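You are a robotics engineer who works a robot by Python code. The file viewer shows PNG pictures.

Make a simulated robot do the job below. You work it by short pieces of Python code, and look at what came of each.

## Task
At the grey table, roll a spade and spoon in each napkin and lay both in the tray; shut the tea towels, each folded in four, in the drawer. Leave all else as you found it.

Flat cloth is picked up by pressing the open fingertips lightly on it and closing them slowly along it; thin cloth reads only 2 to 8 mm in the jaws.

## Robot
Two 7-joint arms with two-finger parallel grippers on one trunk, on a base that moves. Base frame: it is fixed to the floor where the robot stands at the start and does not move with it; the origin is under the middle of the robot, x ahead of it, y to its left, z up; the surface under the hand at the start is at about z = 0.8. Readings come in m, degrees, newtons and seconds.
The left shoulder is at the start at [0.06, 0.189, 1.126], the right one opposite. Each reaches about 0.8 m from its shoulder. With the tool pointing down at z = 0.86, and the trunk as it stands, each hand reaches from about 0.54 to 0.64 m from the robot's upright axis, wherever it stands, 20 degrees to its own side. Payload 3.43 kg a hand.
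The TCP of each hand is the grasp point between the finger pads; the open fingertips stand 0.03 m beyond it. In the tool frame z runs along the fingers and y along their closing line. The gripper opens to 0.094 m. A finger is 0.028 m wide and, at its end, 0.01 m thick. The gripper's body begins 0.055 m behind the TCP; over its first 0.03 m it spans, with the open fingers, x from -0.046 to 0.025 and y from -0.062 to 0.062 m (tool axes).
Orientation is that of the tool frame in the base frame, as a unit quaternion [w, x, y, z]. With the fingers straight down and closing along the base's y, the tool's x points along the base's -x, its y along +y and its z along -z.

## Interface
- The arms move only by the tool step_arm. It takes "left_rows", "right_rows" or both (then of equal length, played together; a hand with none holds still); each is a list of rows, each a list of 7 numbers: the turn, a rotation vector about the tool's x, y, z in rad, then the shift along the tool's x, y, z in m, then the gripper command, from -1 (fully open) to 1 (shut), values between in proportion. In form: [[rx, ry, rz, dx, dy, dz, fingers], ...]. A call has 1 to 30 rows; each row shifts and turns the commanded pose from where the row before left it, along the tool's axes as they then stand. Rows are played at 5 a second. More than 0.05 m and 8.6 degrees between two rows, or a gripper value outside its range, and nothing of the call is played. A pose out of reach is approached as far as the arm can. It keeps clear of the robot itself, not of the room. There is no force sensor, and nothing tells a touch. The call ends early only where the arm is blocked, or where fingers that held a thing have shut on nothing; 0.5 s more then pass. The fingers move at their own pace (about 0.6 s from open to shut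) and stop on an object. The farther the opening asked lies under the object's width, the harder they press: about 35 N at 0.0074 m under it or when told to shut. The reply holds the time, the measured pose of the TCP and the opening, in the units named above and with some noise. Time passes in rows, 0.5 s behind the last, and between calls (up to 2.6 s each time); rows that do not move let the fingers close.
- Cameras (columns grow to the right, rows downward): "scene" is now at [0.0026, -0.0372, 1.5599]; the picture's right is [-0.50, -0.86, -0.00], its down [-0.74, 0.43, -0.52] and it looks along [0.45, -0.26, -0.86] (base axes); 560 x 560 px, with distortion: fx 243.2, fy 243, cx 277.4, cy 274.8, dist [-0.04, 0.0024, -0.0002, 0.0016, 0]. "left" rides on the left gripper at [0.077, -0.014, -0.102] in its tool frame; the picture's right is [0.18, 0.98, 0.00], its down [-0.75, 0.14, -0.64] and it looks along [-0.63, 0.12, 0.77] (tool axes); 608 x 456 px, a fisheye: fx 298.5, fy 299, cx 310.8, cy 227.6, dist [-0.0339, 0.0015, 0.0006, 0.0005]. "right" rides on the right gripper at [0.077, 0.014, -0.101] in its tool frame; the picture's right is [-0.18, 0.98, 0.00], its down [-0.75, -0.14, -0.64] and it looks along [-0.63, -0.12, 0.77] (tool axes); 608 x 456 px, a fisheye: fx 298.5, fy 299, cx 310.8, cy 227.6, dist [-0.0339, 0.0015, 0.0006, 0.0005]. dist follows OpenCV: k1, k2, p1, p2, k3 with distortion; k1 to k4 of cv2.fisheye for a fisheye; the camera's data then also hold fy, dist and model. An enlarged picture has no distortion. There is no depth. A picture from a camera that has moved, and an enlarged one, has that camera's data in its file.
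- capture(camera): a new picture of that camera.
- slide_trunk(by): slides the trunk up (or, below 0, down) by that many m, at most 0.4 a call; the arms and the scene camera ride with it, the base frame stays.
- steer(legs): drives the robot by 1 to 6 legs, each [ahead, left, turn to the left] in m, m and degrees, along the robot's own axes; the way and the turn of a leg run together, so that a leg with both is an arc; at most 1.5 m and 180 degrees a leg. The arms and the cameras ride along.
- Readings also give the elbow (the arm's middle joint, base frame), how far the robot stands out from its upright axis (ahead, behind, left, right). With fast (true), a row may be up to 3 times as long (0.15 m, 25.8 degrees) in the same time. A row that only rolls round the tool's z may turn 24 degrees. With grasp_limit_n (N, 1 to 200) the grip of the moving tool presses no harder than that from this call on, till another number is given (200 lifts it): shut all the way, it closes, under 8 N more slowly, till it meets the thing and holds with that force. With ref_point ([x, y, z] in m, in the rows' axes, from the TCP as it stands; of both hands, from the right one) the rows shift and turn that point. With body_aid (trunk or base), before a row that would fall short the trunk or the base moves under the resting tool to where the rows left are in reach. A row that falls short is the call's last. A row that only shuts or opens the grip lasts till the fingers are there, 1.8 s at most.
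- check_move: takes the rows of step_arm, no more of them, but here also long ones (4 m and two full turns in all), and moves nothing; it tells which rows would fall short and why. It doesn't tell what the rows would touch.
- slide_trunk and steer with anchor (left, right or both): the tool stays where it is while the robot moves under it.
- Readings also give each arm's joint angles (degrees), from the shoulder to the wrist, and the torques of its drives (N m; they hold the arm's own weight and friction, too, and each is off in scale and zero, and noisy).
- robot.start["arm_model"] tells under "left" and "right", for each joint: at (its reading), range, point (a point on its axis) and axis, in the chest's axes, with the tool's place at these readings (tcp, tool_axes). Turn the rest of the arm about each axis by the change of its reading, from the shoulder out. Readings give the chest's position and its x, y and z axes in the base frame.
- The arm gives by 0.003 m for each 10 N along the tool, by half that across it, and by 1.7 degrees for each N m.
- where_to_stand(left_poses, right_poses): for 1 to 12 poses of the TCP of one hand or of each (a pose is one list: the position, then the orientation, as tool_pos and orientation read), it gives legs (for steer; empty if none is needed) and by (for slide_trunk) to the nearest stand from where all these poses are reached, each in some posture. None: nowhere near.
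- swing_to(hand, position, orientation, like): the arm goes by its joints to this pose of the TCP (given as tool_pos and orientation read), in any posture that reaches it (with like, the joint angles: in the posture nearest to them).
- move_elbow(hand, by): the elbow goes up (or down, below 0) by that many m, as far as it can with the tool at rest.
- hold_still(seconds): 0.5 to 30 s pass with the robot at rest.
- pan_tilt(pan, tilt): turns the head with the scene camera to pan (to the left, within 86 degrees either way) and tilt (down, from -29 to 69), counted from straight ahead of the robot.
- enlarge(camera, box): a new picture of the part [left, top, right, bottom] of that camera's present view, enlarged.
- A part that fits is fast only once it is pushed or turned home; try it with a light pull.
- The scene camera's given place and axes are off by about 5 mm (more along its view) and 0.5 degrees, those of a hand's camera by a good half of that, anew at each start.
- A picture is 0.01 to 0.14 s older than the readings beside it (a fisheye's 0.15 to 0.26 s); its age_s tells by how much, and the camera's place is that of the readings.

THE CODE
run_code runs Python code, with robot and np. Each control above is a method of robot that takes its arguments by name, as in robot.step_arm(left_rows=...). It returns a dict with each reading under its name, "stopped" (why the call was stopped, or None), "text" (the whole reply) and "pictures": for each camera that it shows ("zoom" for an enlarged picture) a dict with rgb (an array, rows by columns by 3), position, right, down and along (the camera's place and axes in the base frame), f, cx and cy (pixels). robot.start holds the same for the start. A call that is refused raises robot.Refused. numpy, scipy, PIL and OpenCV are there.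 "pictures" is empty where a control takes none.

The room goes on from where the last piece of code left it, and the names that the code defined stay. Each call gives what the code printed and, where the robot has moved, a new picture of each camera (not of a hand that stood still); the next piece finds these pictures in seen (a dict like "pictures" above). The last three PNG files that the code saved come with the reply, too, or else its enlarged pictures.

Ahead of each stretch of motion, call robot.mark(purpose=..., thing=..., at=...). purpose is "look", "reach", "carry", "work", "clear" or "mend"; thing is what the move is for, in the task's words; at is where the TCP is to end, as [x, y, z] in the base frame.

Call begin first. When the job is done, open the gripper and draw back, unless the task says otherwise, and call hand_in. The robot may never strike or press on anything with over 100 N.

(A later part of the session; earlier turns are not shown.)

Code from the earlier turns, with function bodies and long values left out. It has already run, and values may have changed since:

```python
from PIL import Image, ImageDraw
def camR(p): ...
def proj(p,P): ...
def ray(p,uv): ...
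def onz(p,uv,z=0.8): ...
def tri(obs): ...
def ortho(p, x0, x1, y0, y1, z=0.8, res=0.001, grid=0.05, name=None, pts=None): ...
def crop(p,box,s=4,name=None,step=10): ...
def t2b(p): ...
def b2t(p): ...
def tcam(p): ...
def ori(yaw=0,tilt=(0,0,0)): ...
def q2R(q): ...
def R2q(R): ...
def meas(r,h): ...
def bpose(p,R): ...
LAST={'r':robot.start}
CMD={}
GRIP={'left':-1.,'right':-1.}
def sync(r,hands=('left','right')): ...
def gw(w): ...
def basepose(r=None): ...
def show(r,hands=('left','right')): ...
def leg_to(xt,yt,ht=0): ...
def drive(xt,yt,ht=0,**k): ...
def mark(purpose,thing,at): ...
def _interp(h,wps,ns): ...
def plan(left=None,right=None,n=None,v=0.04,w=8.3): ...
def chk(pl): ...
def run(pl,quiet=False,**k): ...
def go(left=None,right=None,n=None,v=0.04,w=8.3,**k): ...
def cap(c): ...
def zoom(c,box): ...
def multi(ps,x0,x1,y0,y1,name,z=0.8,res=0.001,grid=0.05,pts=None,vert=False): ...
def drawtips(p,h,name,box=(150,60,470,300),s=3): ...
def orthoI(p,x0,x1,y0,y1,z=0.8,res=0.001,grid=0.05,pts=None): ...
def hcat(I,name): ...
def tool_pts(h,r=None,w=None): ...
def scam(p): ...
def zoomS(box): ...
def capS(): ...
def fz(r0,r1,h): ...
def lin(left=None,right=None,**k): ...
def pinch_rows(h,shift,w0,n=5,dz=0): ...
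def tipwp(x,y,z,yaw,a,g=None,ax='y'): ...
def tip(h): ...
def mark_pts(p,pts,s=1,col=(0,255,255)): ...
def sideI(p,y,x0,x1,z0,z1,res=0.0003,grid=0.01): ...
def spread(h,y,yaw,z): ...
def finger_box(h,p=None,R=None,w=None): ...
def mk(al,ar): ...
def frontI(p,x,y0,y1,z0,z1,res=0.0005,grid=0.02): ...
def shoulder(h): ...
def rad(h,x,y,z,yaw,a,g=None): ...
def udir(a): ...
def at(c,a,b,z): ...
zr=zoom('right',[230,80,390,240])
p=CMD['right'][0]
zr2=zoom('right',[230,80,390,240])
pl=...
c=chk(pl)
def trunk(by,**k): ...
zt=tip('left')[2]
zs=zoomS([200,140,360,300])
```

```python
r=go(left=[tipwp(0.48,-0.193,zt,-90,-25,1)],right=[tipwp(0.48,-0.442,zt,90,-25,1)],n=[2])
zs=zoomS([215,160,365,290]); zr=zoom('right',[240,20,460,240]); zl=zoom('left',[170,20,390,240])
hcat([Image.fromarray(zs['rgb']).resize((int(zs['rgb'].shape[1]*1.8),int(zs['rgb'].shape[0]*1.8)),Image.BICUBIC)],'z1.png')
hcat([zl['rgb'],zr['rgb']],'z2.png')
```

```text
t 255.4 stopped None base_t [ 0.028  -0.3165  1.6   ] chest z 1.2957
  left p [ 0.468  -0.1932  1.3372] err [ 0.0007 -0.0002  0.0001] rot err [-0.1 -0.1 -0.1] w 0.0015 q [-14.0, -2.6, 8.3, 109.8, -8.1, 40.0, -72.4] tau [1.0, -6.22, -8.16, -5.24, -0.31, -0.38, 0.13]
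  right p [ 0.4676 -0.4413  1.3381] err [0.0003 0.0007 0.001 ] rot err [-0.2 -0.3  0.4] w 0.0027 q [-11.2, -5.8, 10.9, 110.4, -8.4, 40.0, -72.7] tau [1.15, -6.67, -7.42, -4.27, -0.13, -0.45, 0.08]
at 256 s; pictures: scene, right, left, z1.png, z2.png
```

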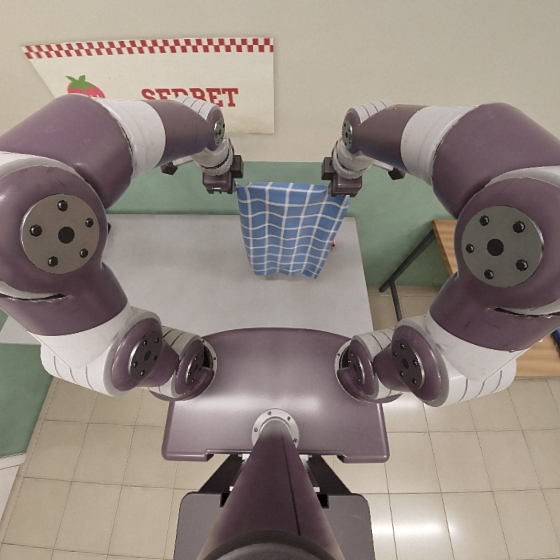

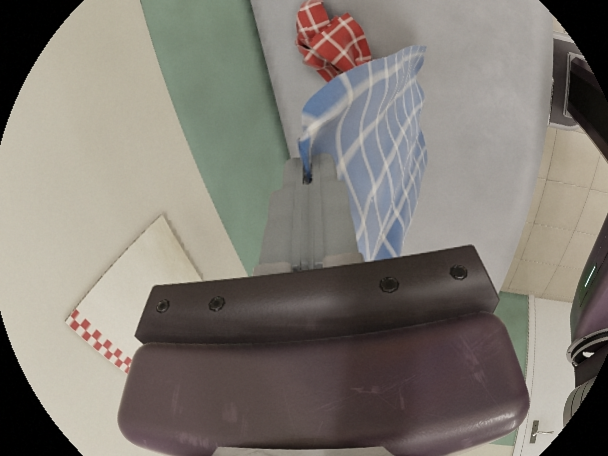

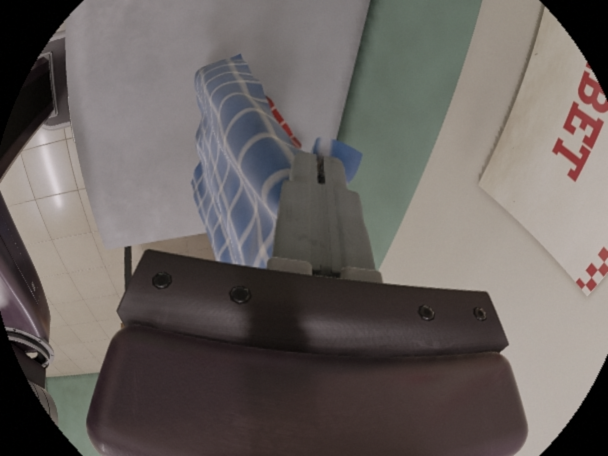

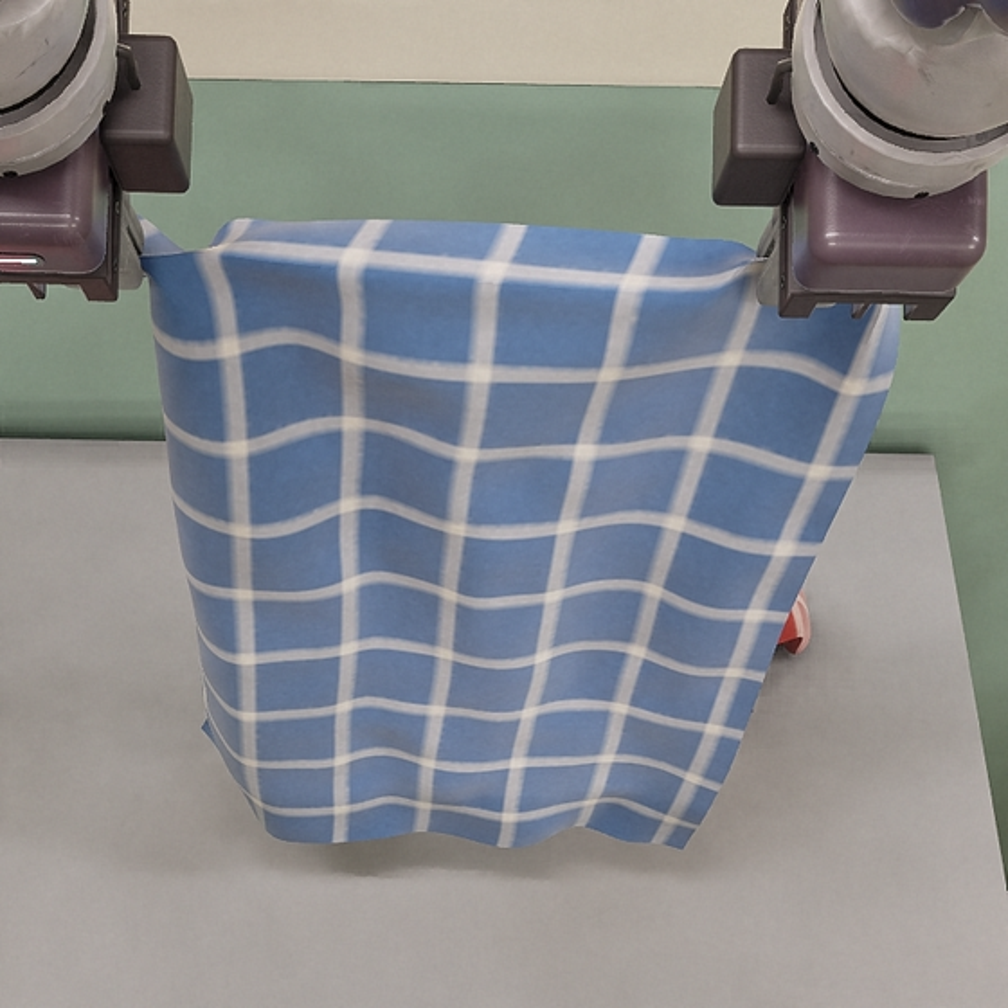

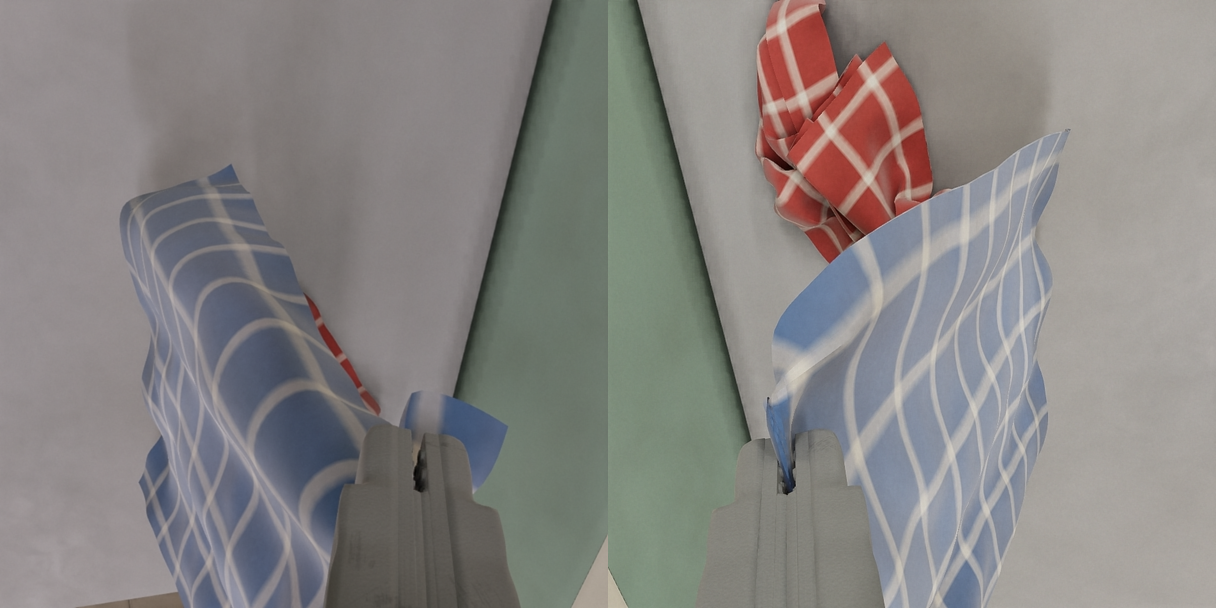

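```python
mark('carry','blue tea towel',[0.40,0.15,1.337])
r=drive(-0.04,0.03,0)
print(tip('left'),tip('right'))
yl=0.150; yr=yl-0.249
def lay_plan(path,yl,yr,n):
    return plan(left=[rad('left',x,yl,z,-90,a,1) for x,z,a in path],right=[rad('right',x,yr,z,90,a,1) for x,z,a in path],n=n)
def two(path,yl,yr,n,gs=None,yawl=-90,yawr=90):
    gs=gs or [1]*len(path)
    return plan(left=[tipwp(x,yl,z,yawl,a,g) for (x,z,a),g in zip(path,gs)],right=[tipwp(x,yr,z,yawr,a,g) for (x,z,a),g in zip(path,gs)],n=n)
pl=two([(0.72,1.27,-52),(0.66,1.17,-42),(0.53,1.02,-25),(0.40,0.90,-10),(0.30,0.84,0),(0.265,0.825,0)],yl,yr,[0,3,5,5,4,2])
c=chk(pl)
```

```text
t 258.6 stopped None base_t [-0.0388  0.0317  0.2   ] chest z 1.2955
  left p [0.4006 0.1508 1.3369] err [0. 0. 0.] rot err [0. 0. 0.] w 0.0015 q [-14.1, -2.7, 8.4, 110.0, -8.2, 39.9, -72.2] tau [0.94, -6.44, -8.07, -5.11, -0.23, -0.44, 0.1]
  right p [ 0.3967 -0.0967  1.3381] err [0. 0. 0.] rot err [0. 0. 0.] w 0.0027 q [-11.2, -5.8, 10.9, 110.4, -8.4, 40.0, -72.6] tau [0.86, -7.01, -7.53, -4.3, -0.26, -0.38, 0.13]
[0.4134 0.1505 1.3098] [ 0.4095 -0.0969  1.311 ]
check 28 rows: every row is in reach
at 259 s; pictures: scene, right, left
```

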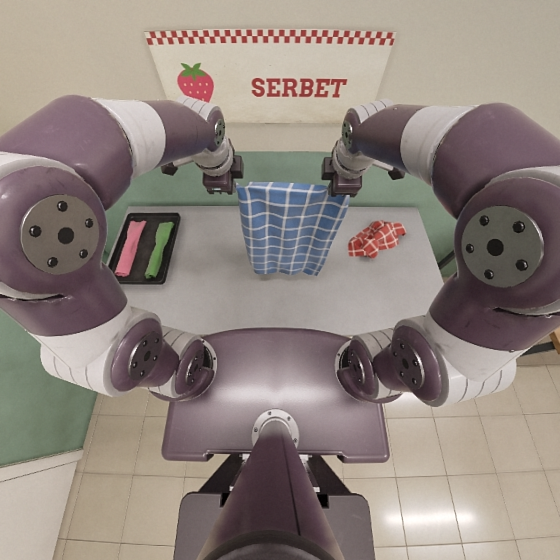

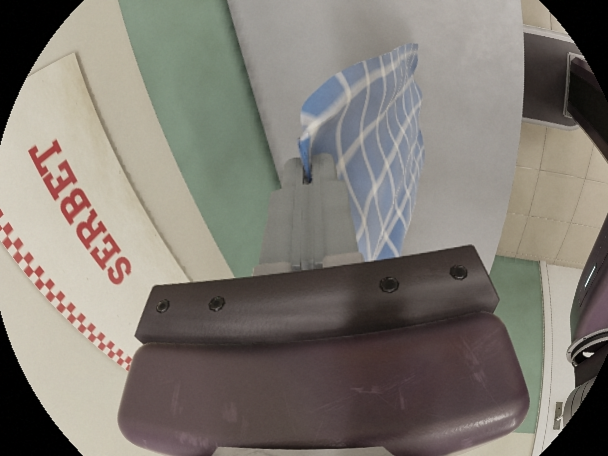

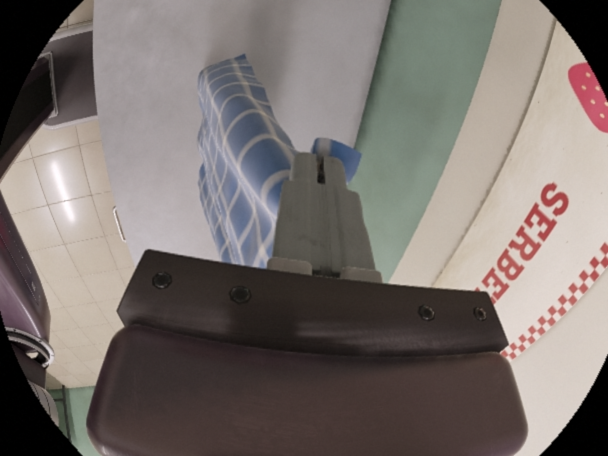

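```python
print(GRIP, tip('left'), tip('right'))
pl=two([(0.72,1.27,-52),(0.66,1.17,-42),(0.53,1.02,-25),(0.40,0.90,-10),(0.30,0.84,0),(0.265,0.825,0)],yl=0.150,yr=-0.099,n=[0,3,5,5,4,2])
print(chk(pl)['text'][:400])
```

```text
{'left': 1.0, 'right': 1.0} [0.4134 0.1505 1.3098] [ 0.4095 -0.0969  1.311 ]
check 28 rows: every row is in reach
every row is in reach
at 261 s; pictures: scene
```

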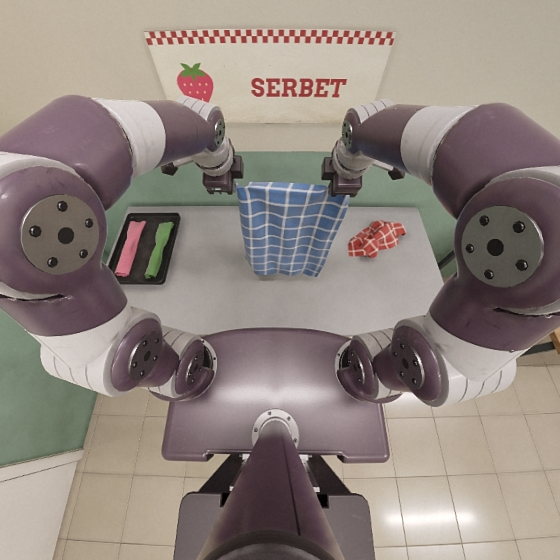

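```python
mark('carry','blue tea towel',[0.265,0.025,0.855])
r=run(pl)
S=capS()
orthoI(S,0.15,0.85,-0.3,0.35,z=0.80,res=0.001).save('a.png')
```

```text
t 267.6 stopped None base_t [-0.0389  0.0317  0.2   ] chest z 1.2956
  left p [0.2657 0.149  0.8547] err [ 0.0007 -0.001  -0.0003] rot err [-0.  -0.2  0.1] w 0.0015 q [-17.2, 33.9, 80.3, 65.5, -39.9, 0.1, -33.3] tau [1.19, -8.73, -6.09, 0.14, -0.08, 0.22, 0.07]
  right p [ 0.2663 -0.0992  0.8542] err [ 0.0013 -0.0002 -0.0008] rot err [ 0.1 -0.2 -0.1] w 0.0027 q [-12.5, 32.0, 83.8, 64.0, -36.1, 0.0, -40.9] tau [1.1, -9.69, -5.7, 0.62, 0.06, 0.21, 0.12]
at 268 s; pictures: scene, right, left, a.png
```

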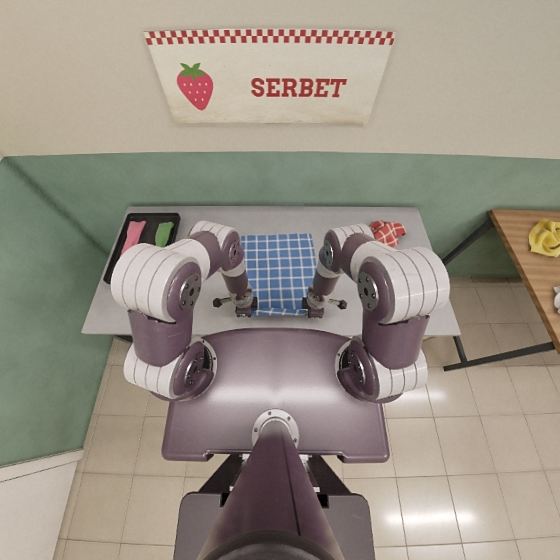

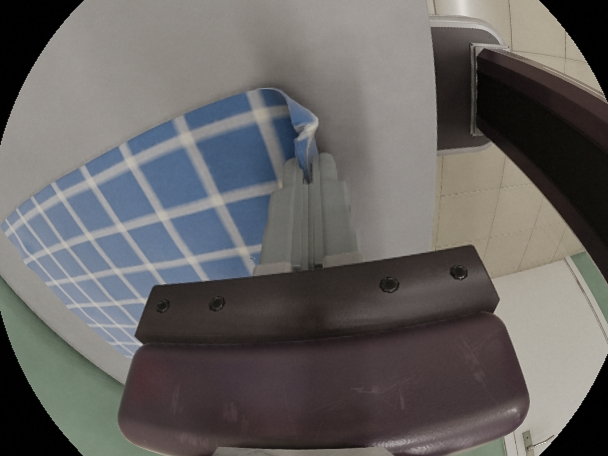

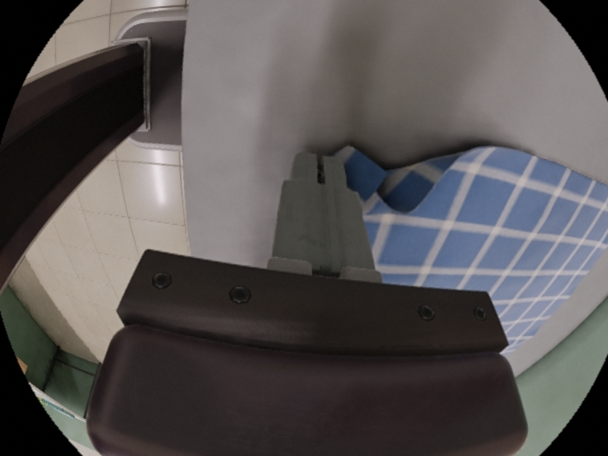

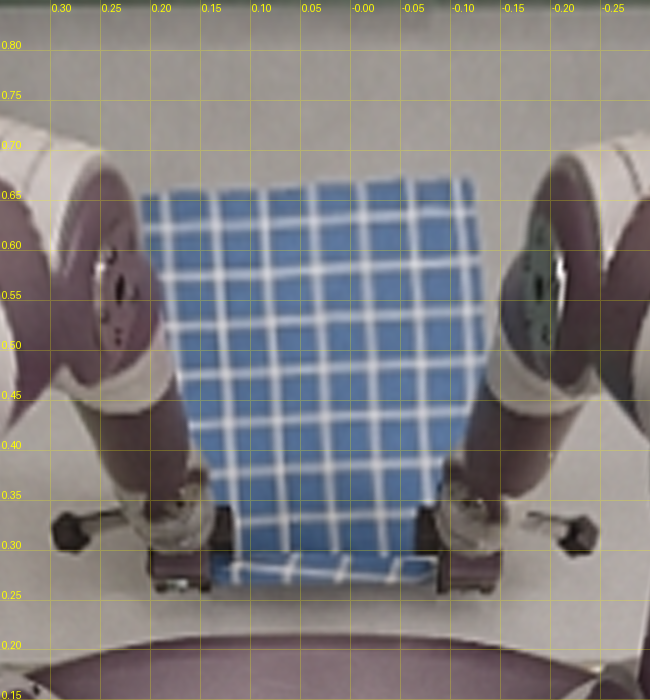

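```python
zr=zoom('right',[170,50,390,270]); zl=zoom('left',[280,100,500,320])
hcat([Image.fromarray(zr['rgb']),Image.fromarray(zl['rgb'])],'a.png')
pr=cap('right'); pl_=cap('left')
hcat([orthoI(pl_,0.15,0.72,0.0,0.32,z=0.802,res=0.0008),orthoI(pr,0.15,0.72,-0.28,0.04,z=0.797,res=0.0008)],'b.png')
```

```text
at 268 s; pictures: a.png, b.png
```

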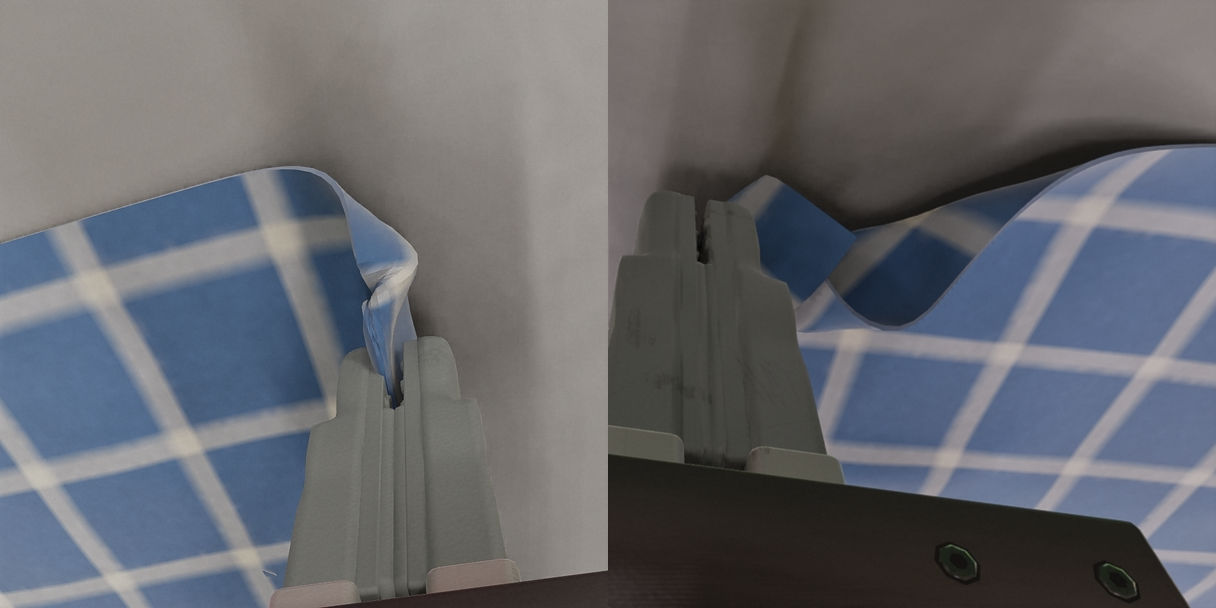

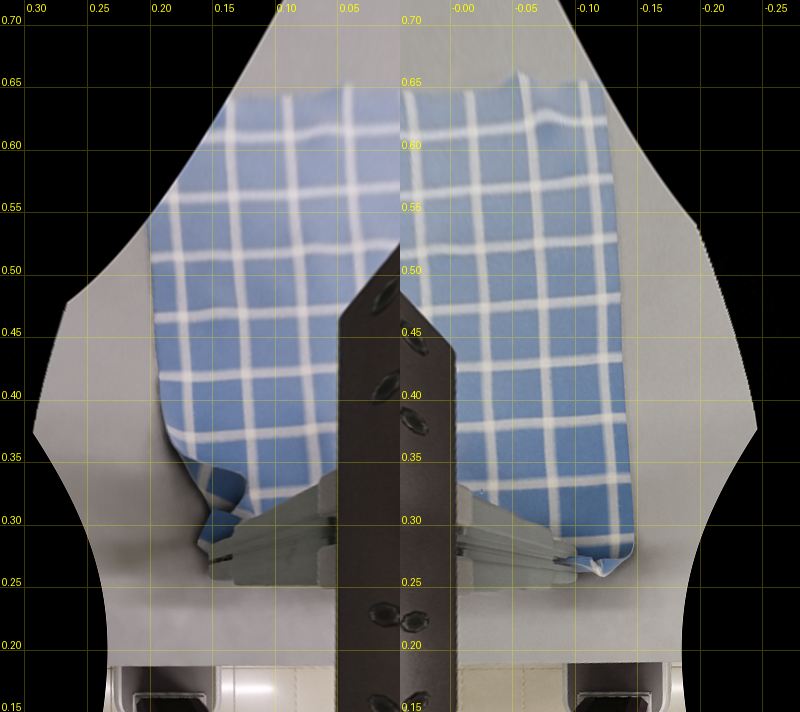

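```python
print({k:v for k,v in LAST['r'].items() if 'stand' in k or 'out' in k})
mark('clear','blue tea towel',[0.27,0.03,0.93])
L=[tipwp(0.249,0.158,0.811,-90,0,1),tipwp(0.245,0.16,0.815,-90,0,gw(0.03)),tipwp(0.245,0.16,0.84,-90,0,gw(0.06)),tipwp(0.27,0.165,0.91,-90,0,gw(0.05))]
Rr=[tipwp(0.249,-0.091,0.811,90,0,1),tipwp(0.245,-0.091,0.815,90,0,gw(0.03)),tipwp(0.245,-0.091,0.84,90,0,gw(0.06)),tipwp(0.27,-0.095,0.91,90,0,gw(0.05))]
pl=plan(left=L,right=Rr,n=[2,2,2,2]); c=chk(pl)
if 'every row' in c['text']:
    r=run(pl)
    pr=cap('right'); pl_=cap('left')
    hcat([orthoI(pl_,0.15,0.72,0.0,0.32,z=0.802,res=0.0008),orthoI(pr,0.15,0.72,-0.28,0.04,z=0.797,res=0.0008)],'b.png')
```

```text
{"left joints allow a turn about the tool's z of": [260.0, -360.0], "right joints allow a turn about the tool's z of": [360.0, -250.0], 'stands out': [0.36, 0.26, 0.27, 0.27]}
check 8 rows: every row is in reach
t 269.7 stopped None base_t [-0.0388  0.0317  0.2   ] chest z 1.2955
  left p [0.2711 0.1645 0.9394] err [ 0.0011 -0.0005 -0.0006] rot err [-0.2  0.   0.1] w 0.0498 q [-13.4, 22.8, 64.2, 93.0, -42.0, -0.2, -34.9] tau [0.64, -9.0, -7.04, -0.35, 0.01, 0.16, 0.16]
  right p [ 0.2709 -0.0959  0.9389] err [ 0.0009 -0.0009 -0.0011] rot err [ 0.4 -0.3 -0.1] w 0.0498 q [-12.8, 21.3, 66.4, 92.3, -36.6, -0.5, -40.0] tau [-0.06, -10.38, -7.03, 0.39, 0.13, 0.13, 0.17]
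at 270 s; pictures: scene, right, left, b.png
```

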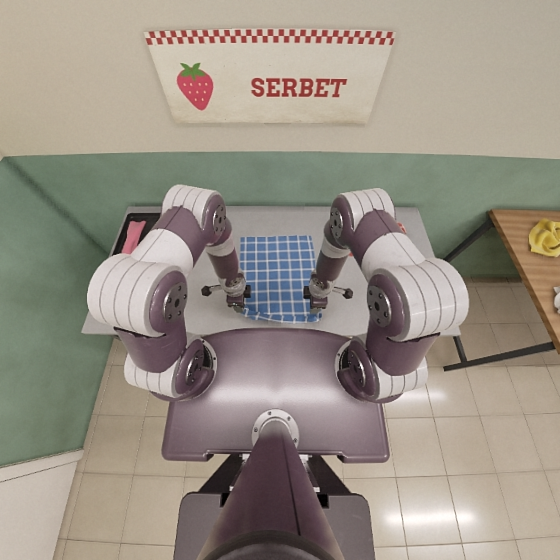

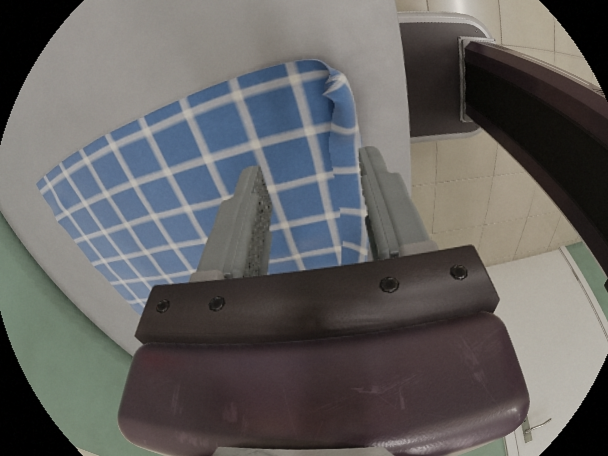

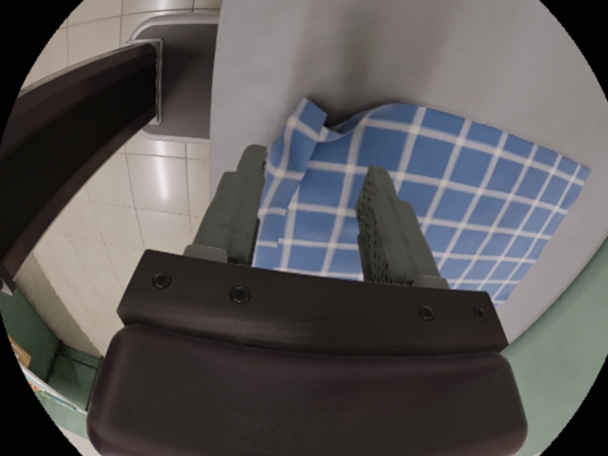

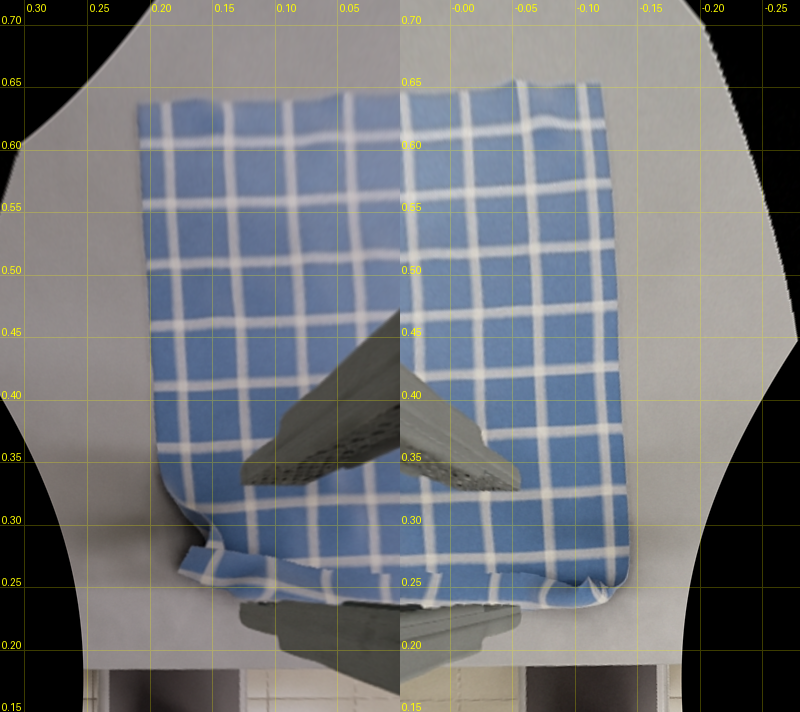

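```python
zr=zoom('right',[270,40,400,170]); zl=zoom('left',[250,80,400,230])
hcat([Image.fromarray(zl['rgb']),Image.fromarray(zr['rgb'])],'a.png')
zs=zoomS([225,280,335,340]); Image.fromarray(zs['rgb']).save('b.png')
```

```text
at 270 s; pictures: a.png, b.png
```

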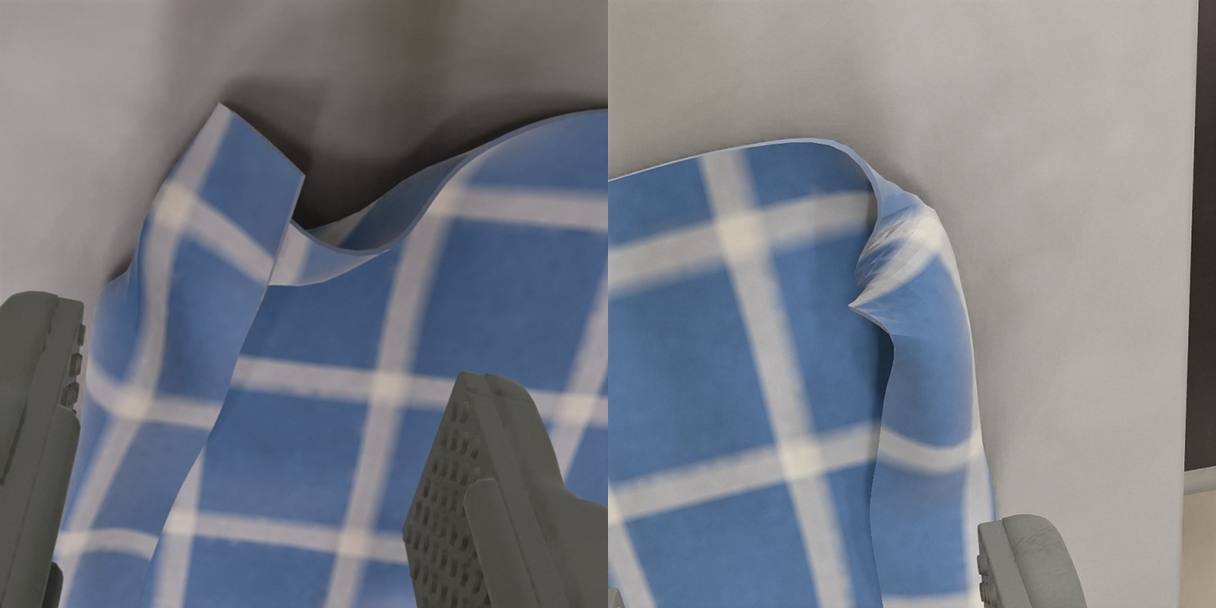

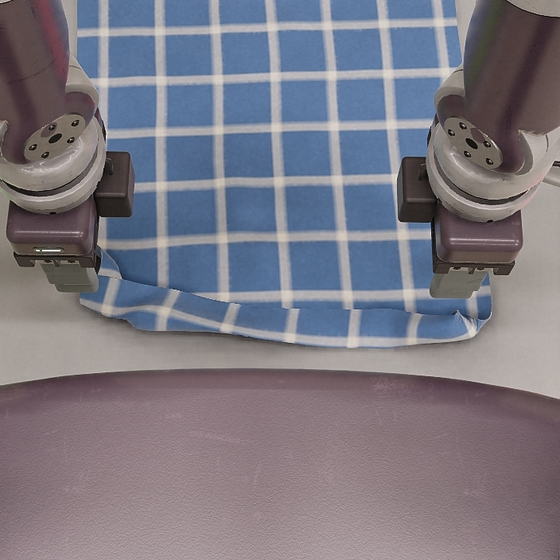

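```python
mark('work','blue tea towel',[0.21,0.03,0.835])
L=[tipwp(0.312,0.125,0.83,-90,0,1),tipwp(0.305,0.125,0.8045,-90,0,1),tipwp(0.26,0.14,0.804,-90,0,1),tipwp(0.207,0.158,0.804,-90,0,1),tipwp(0.21,0.16,0.85,-90,0,1)]
Rr=[tipwp(0.296,-0.09,0.83,90,0,1),tipwp(0.289,-0.09,0.8055,90,0,1),tipwp(0.25,-0.098,0.805,90,0,1),tipwp(0.203,-0.108,0.805,90,0,1),tipwp(0.21,-0.108,0.85,90,0,1)]
pl=plan(left=L,right=Rr,n=[3,2,3,3,2]); c=chk(pl)
if 'every row' in c['text']:
    r=run(pl)
    pr=cap('right'); pl_=cap('left')
    hcat([orthoI(pl_,0.15,0.72,0.0,0.32,z=0.802,res=0.0008),orthoI(pr,0.15,0.72,-0.28,0.04,z=0.797,res=0.0008)],'b.png')
```

```text
check 13 rows: every row is in reach
t 273.2 stopped None base_t [-0.0389  0.0317  0.2   ] chest z 1.2958
  left p [0.2107 0.1594 0.8793] err [ 0.0007 -0.0006 -0.0007] rot err [0.  0.  0.1] w 0.0 q [-18.9, 19.5, 91.2, 74.3, 0.7, -5.0, -72.2] tau [0.44, -6.5, -6.19, -0.05, -0.06, 0.17, 0.16]
  right p [ 0.2111 -0.108   0.8786] err [ 0.0011 -0.     -0.0014] rot err [ 0.2 -0.  -0.2] w 0.0 q [-13.5, 21.3, 88.8, 77.5, -0.7, -7.7, -75.2] tau [0.43, -8.36, -4.96, 0.72, 0.04, 0.16, 0.15]
at 273 s; pictures: scene, right, left, b.png
```

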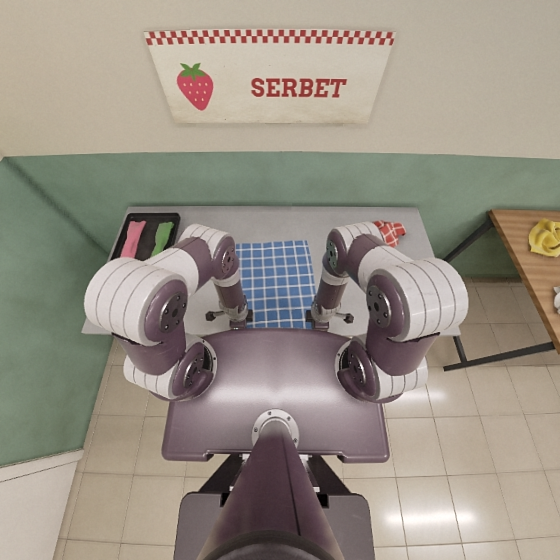

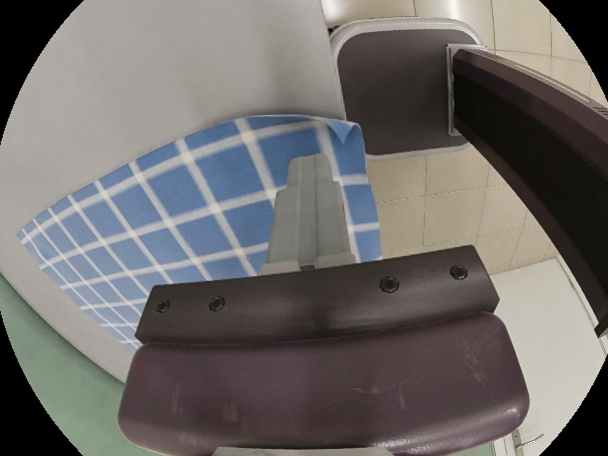

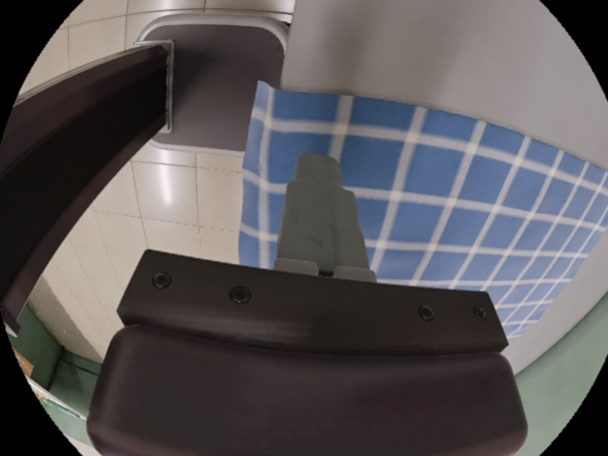

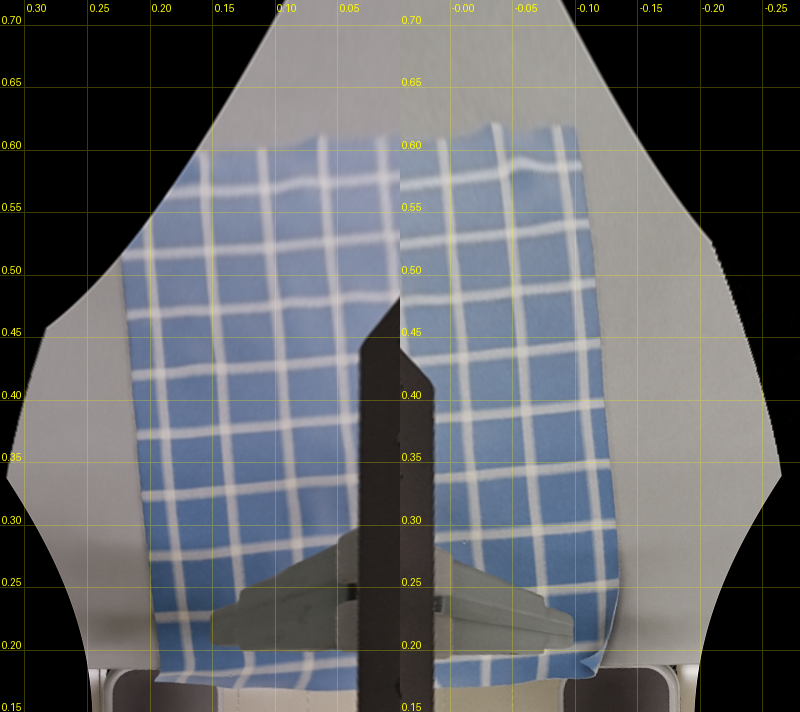

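```python
zr=zoom('right',[250,80,400,230]); zl=zoom('left',[200,60,380,240])
hcat([Image.fromarray(zl['rgb']),Image.fromarray(zr['rgb'])],'a.png')
zs=zoomS([220,225,340,345]); orthoI(zs,0.15,0.70,-0.2,0.3,z=0.80,res=0.0006).save('b.png')
```

```text
at 274 s; pictures: a.png, b.png
```

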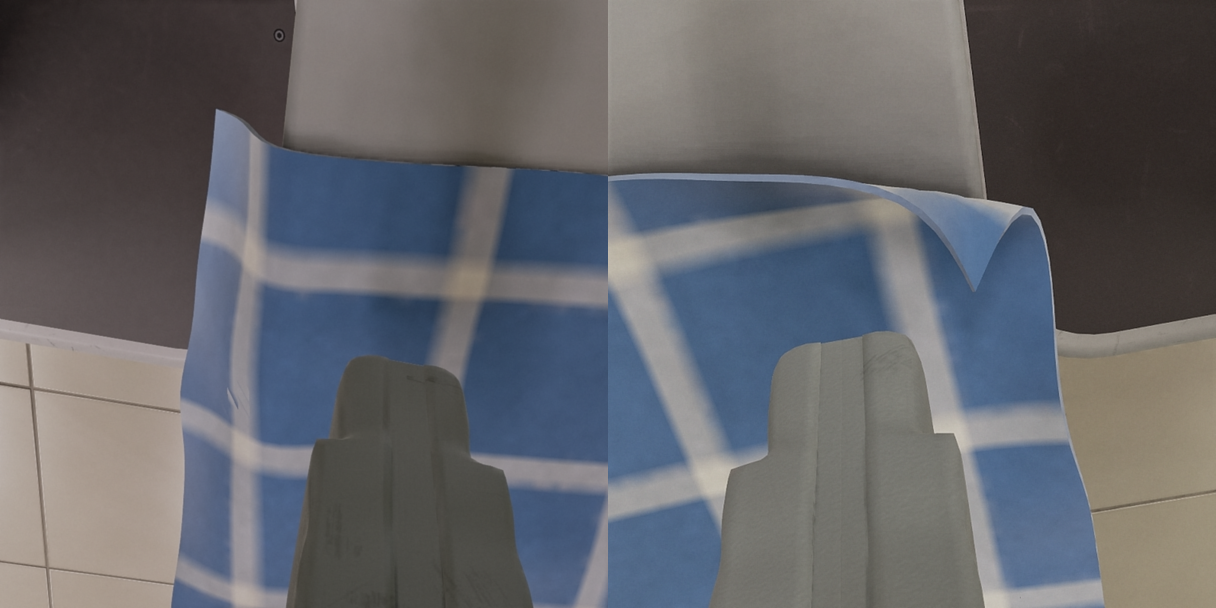

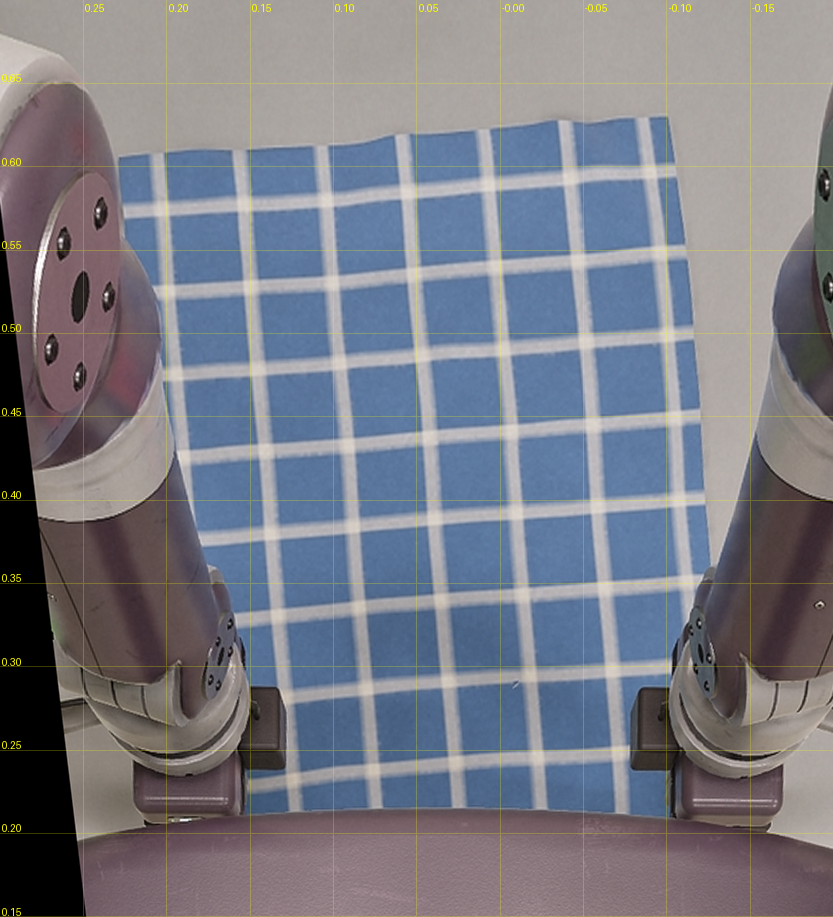

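```python
th=4.5; u=np.array([np.cos(np.radians(th)),np.sin(np.radians(th)),0]); v=np.array([-u[1],u[0],0])
cL=np.array([0.603,0.229,0]); cR=np.array([0.627,-0.101,0])
pL=cL-0.022*v-0.021*u; pR=cR+0.022*v-0.021*u
print(pL,pR,np.linalg.norm(pL-pR))
def P3(p,z): return np.array([p[0],p[1],z])
Lp=[bpose(P3(pL,0.828),ori(-90+th)),bpose([0.22,0.17,0.835],ori(-90))]
Rp=[bpose(P3(pR,0.828),ori(90+th)),bpose([0.22,-0.11,0.835],ori(90))]
w=robot.where_to_stand(left_poses=Lp,right_poses=Rp); print(w['text'])
pl=plan(left=[(P3(pL,0.87),ori(-90+th),gw(0.036)),(P3(pL,0.828),None,None)],right=[(P3(pR,0.87),ori(90+th),gw(0.036)),(P3(pR,0.828),None,None)]); c=chk(pl)
```

```text
[0.5838 0.2054 0.    ] [ 0.6043 -0.0807  0.    ] 0.286872471698162
legs: [[0.3, 0.0, 0.0]]
by: 0.0
check 13 rows: left hand would fall short: row 10, 11, 12, 13 (row 10: joint 6 at its end (1 is at the shoulder); short by 0.007 m and 0.0 degrees; no clear posture reaches the last pose from here; it does with the base 0.1 m ahead and 0.0 to the left; it does with the tool turned by [7.0, -29.0, 0.0] degrees about the base axes; with body_aid the robot looks for a place from which the rows are in reach)
right hand would fall short: row 9, 10, 11, 12, 13 (row 9: joint 6 at its end (1 is at the shoulder); short by 0.008 m and 0.0 degrees; no clear posture reaches the last pose from here; it does with the base 0.1 m ahead and 0.0 to the left and the trunk moved by -0.15; with body_aid the robot looks for a place from which the rows are in reach)
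at 274 s; pictures: scene
```

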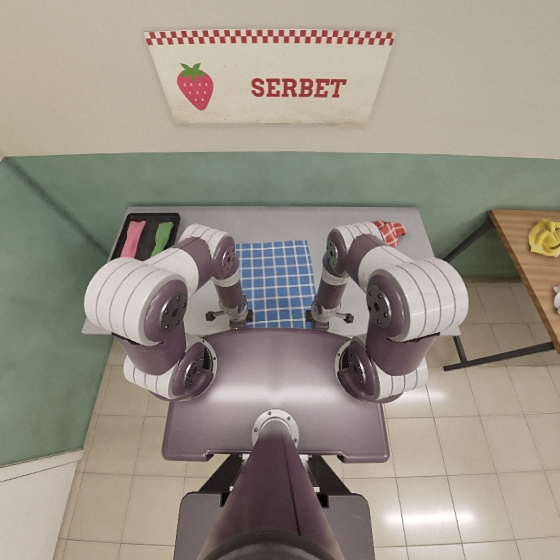

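```python
import io,contextlib
def okq(pl):
    with contextlib.redirect_stdout(io.StringIO()): c=chk(pl)
    return 'every row' in c['text']
for dz in (0,-0.06,-0.12,-0.17):
    res=[]
    for dx in (0.02,0.04,0.06,0.08,0.10):
        o=np.array([-dx,-0.02,-dz])
        pl=plan(left=[(P3(pL,0.87)+o,ori(-90+th),gw(0.036)),(P3(pL,0.828)+o,None,None)],right=[(P3(pR,0.87)+o,ori(90+th),gw(0.036)),(P3(pR,0.828)+o,None,None)])
        a=okq(pl)
        pl=plan(left=[([0.35,0.18,0.95]+o,ori(-90),1),([0.215,0.17,0.835]+o,None,None)],right=[([0.35,-0.10,0.95]+o,ori(90),1),([0.215,-0.11,0.835]+o,None,None)])
        res.append((dx,a,okq(pl)))
    print(dz,res)
```

```text
0 [(0.02, False, True), (0.04, False, True), (0.06, True, True), (0.08, True, True), (0.1, True, True)]
-0.06 [(0.02, False, True), (0.04, True, True), (0.06, True, True), (0.08, True, False), (0.1, True, False)]
-0.12 [(0.02, True, True), (0.04, True, True), (0.06, True, True), (0.08, True, False), (0.1, True, False)]
-0.17 [(0.02, False, True), (0.04, True, True), (0.06, True, False), (0.08, True, False), (0.1, True, False)]
at 274 s; pictures: scene
```

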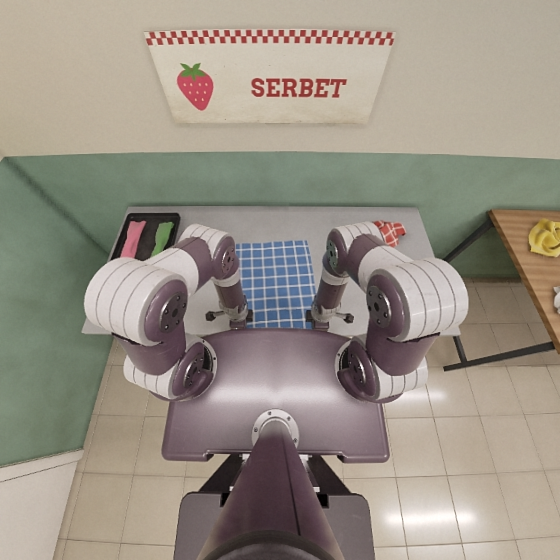

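```python
mark('reach','blue tea towel',[0.594,0.06,0.83])
r=drive(0.033,0.052,0)
pl=plan(left=[([0.43,0.185,0.90],ori(-88),gw(0.036)),(P3(pL,0.862),ori(-90+th),gw(0.036))],right=[([0.44,-0.095,0.90],ori(92),gw(0.036)),(P3(pR,0.862),ori(90+th),gw(0.036))],n=[4,5]); c=chk(pl)
if 'every row' in c['text']:
    r=run(pl)
    pr=cap('right'); pl_=cap('left')
    def fpts(h,w):
        p,R=CMD[h]; t=p+0.03*R[:,2]; return [t+sx*0.014*R[:,0]+sy*w/2*R[:,1] for sx in(-1,1) for sy in (-1,1)]
    hcat([orthoI(pl_,0.5,0.68,0.12,0.30,z=0.802,res=0.0003,grid=0.02,pts=fpts('left',0.036)),orthoI(pr,0.52,0.70,-0.17,0.01,z=0.799,res=0.0003,grid=0.02,pts=fpts('right',0.036))],'b.png')
```

```text
t 275.7 stopped None base_t [0.0354 0.0516 0.6   ] chest z 1.2958
  left p [0.2859 0.1797 0.8788] err [0. 0. 0.] rot err [0. 0. 0.] w 0.0 q [-18.8, 19.5, 91.2, 74.2, 0.6, -4.9, -72.1] tau [0.2, -7.64, -5.37, 0.65, -0.01, 0.07, 0.14]
  right p [ 0.2861 -0.0879  0.8783] err [0. 0. 0.] rot err [0. 0. 0.] w 0.0 q [-13.4, 21.3, 88.8, 77.5, -0.8, -7.5, -75.2] tau [0.09, -9.02, -4.68, 1.24, 0.15, 0.05, 0.09]
check 9 rows: every row is in reach
t 278.1 stopped None base_t [0.0352 0.0515 0.6   ] chest z 1.2955
  left p [0.5817 0.2051 0.8635] err [-0.0021 -0.0003  0.0015] rot err [ 0.1  0.1 -0.1] w 0.0361 q [-4.8, 73.2, 34.2, 34.2, -0.2, 38.2, -81.0] tau [0.41, -16.43, -9.54, -3.26, -0.06, -0.01, 0.17]
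  right p [ 0.6029 -0.081   0.8636] err [-0.0015 -0.0003  0.0016] rot err [ 0.2 -0.  -0.1] w 0.0361 q [-5.7, 79.9, 27.4, 29.4, 0.1, 43.2, -88.4] tau [0.3, -17.99, -9.76, -3.38, 0.08, 0.12, 0.18]
at 278 s; pictures: scene, right, left, b.png
```

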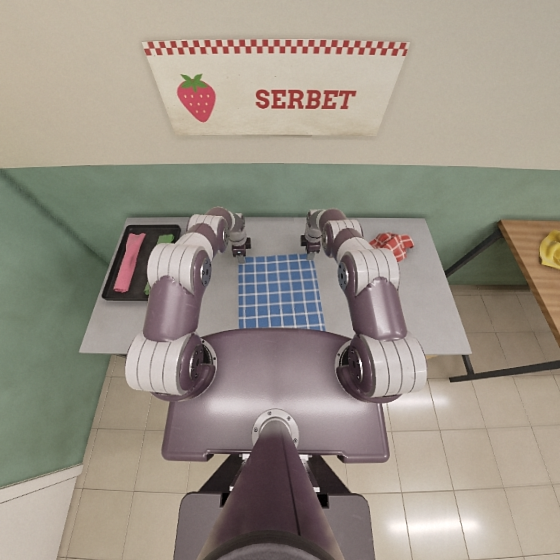

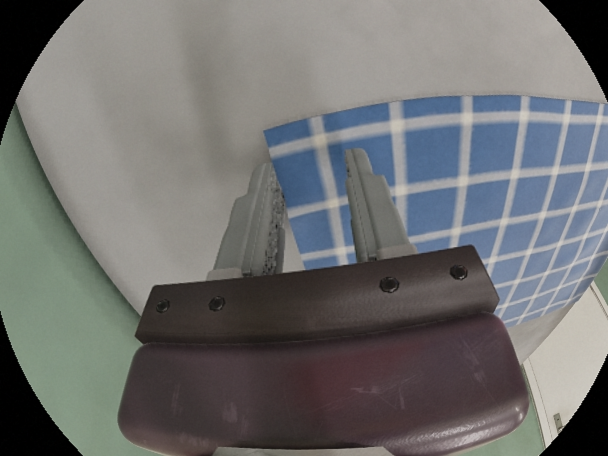

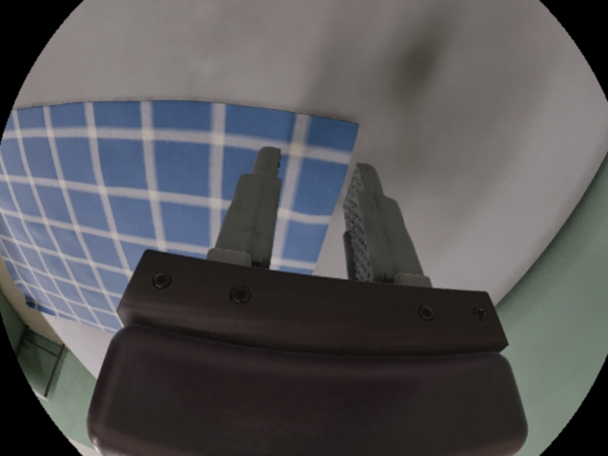

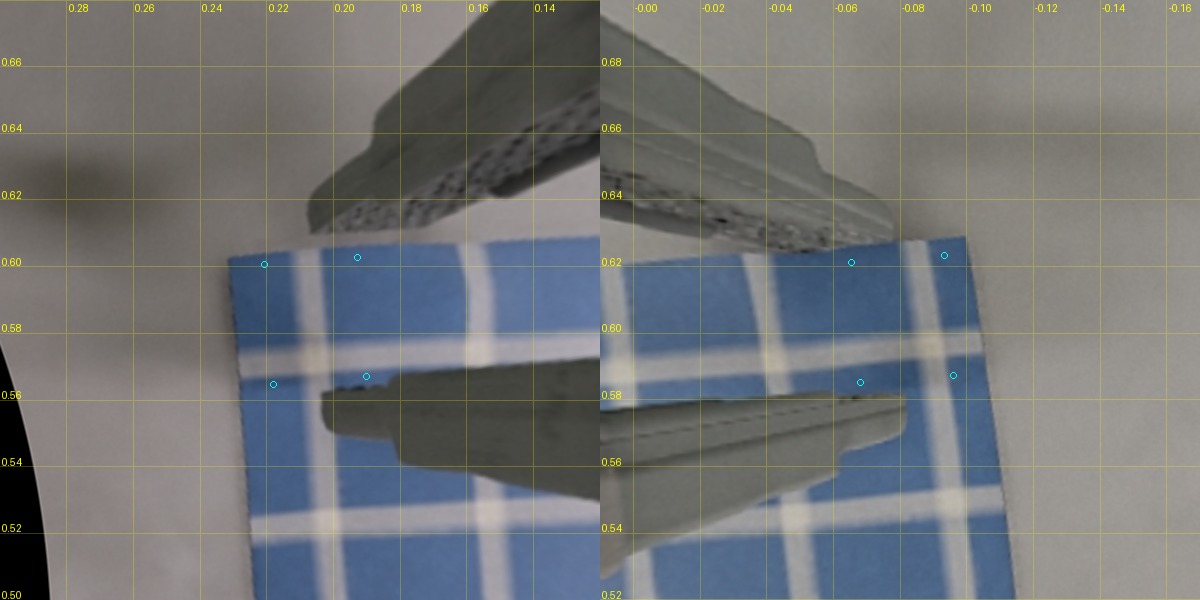

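```python
r0=LAST['r']
pl=plan(left=[(P3(pL+0.001*u,0.836),None,None),(P3(pL+0.001*u,0.8270),None,None)],right=[(P3(pR+0.002*u,0.837),None,None),(P3(pR+0.002*u,0.8278),None,None)],n=[2,2])
r=run(pl); print(fz(r0,r,'left'),fz(r0,r,'right'))
```

```text
t 279.2 stopped None base_t [0.0352 0.0515 0.6   ] chest z 1.2956
  left p [0.5835 0.2053 0.8294] err [-0.0013 -0.0002  0.0024] rot err [ 0.1  0.1 -0.1] w 0.0361 q [-4.8, 83.3, 28.7, 28.6, -0.2, 39.2, -80.9] tau [0.59, -13.62, -8.28, -2.92, -0.06, 0.1, 0.17]
  right p [ 0.6051 -0.0807  0.8301] err [-0.0012 -0.0002  0.0023] rot err [ 0.2 -0.  -0.1] w 0.0357 q [-5.7, 91.5, 19.8, 23.3, 0.1, 45.3, -88.4] tau [0.39, -16.48, -8.5, -2.95, 0.06, 0.22, 0.15]
[5.7 3.8 1.7] [2.9 3.6 2. ]
at 279 s; pictures: scene, right, left
```

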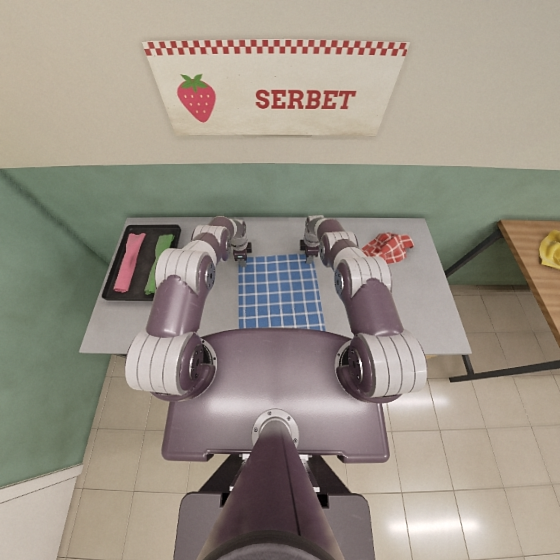

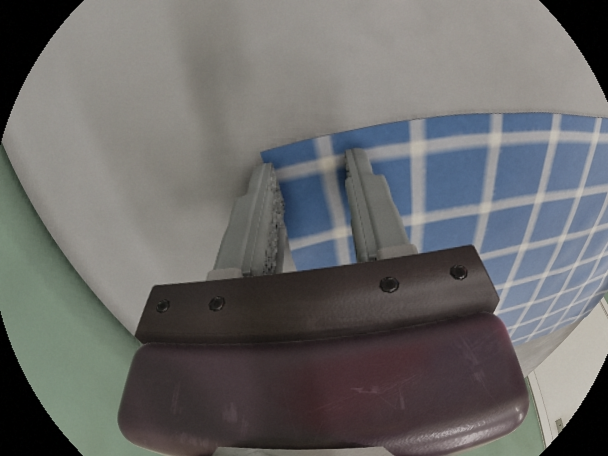

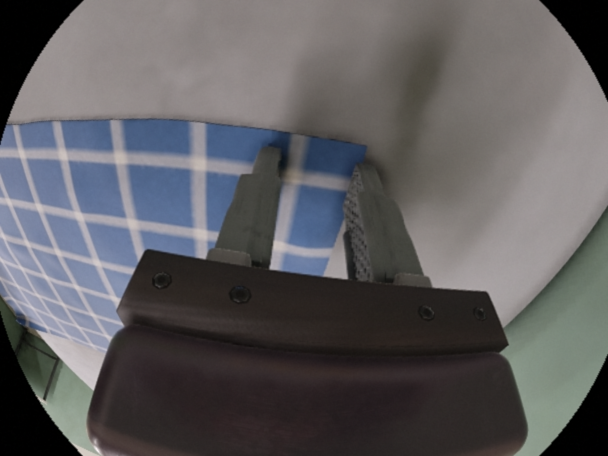

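```python
pl=lin(left=pinch_rows('left',[0,0,0],0.036,6,dz=-0.0005),right=pinch_rows('right',[0,0,0],0.036,6,dz=-0.0005))
r=run(pl)
zr=zoom('right',[220,80,400,260]); zl=zoom('left',[220,80,400,260])
hcat([Image.fromarray(zl['rgb']),Image.fromarray(zr['rgb'])],'a.png')
```

```text
t 282.0 stopped None base_t [0.0352 0.0515 0.6   ] chest z 1.2954
  left p [0.5834 0.2045 0.8294] err [-0.0014 -0.001   0.0029] rot err [ 0.2 -0.3  0.2] w 0.0084 q [-4.9, 83.2, 28.9, 28.7, -0.4, 39.0, -80.5] tau [0.87, -13.15, -7.19, -2.05, -0.13, 0.27, 0.14]
  right p [ 0.6054 -0.0803  0.8303] err [-0.0009  0.0003  0.003 ] rot err [-0.  -0.2  0.2] w 0.0023 q [-5.7, 91.5, 19.9, 23.3, 0.0, 45.1, -88.6] tau [1.43, -15.68, -7.46, -2.12, -0.28, -0.03, 0.16]
at 282 s; pictures: scene, right, left, a.png
```

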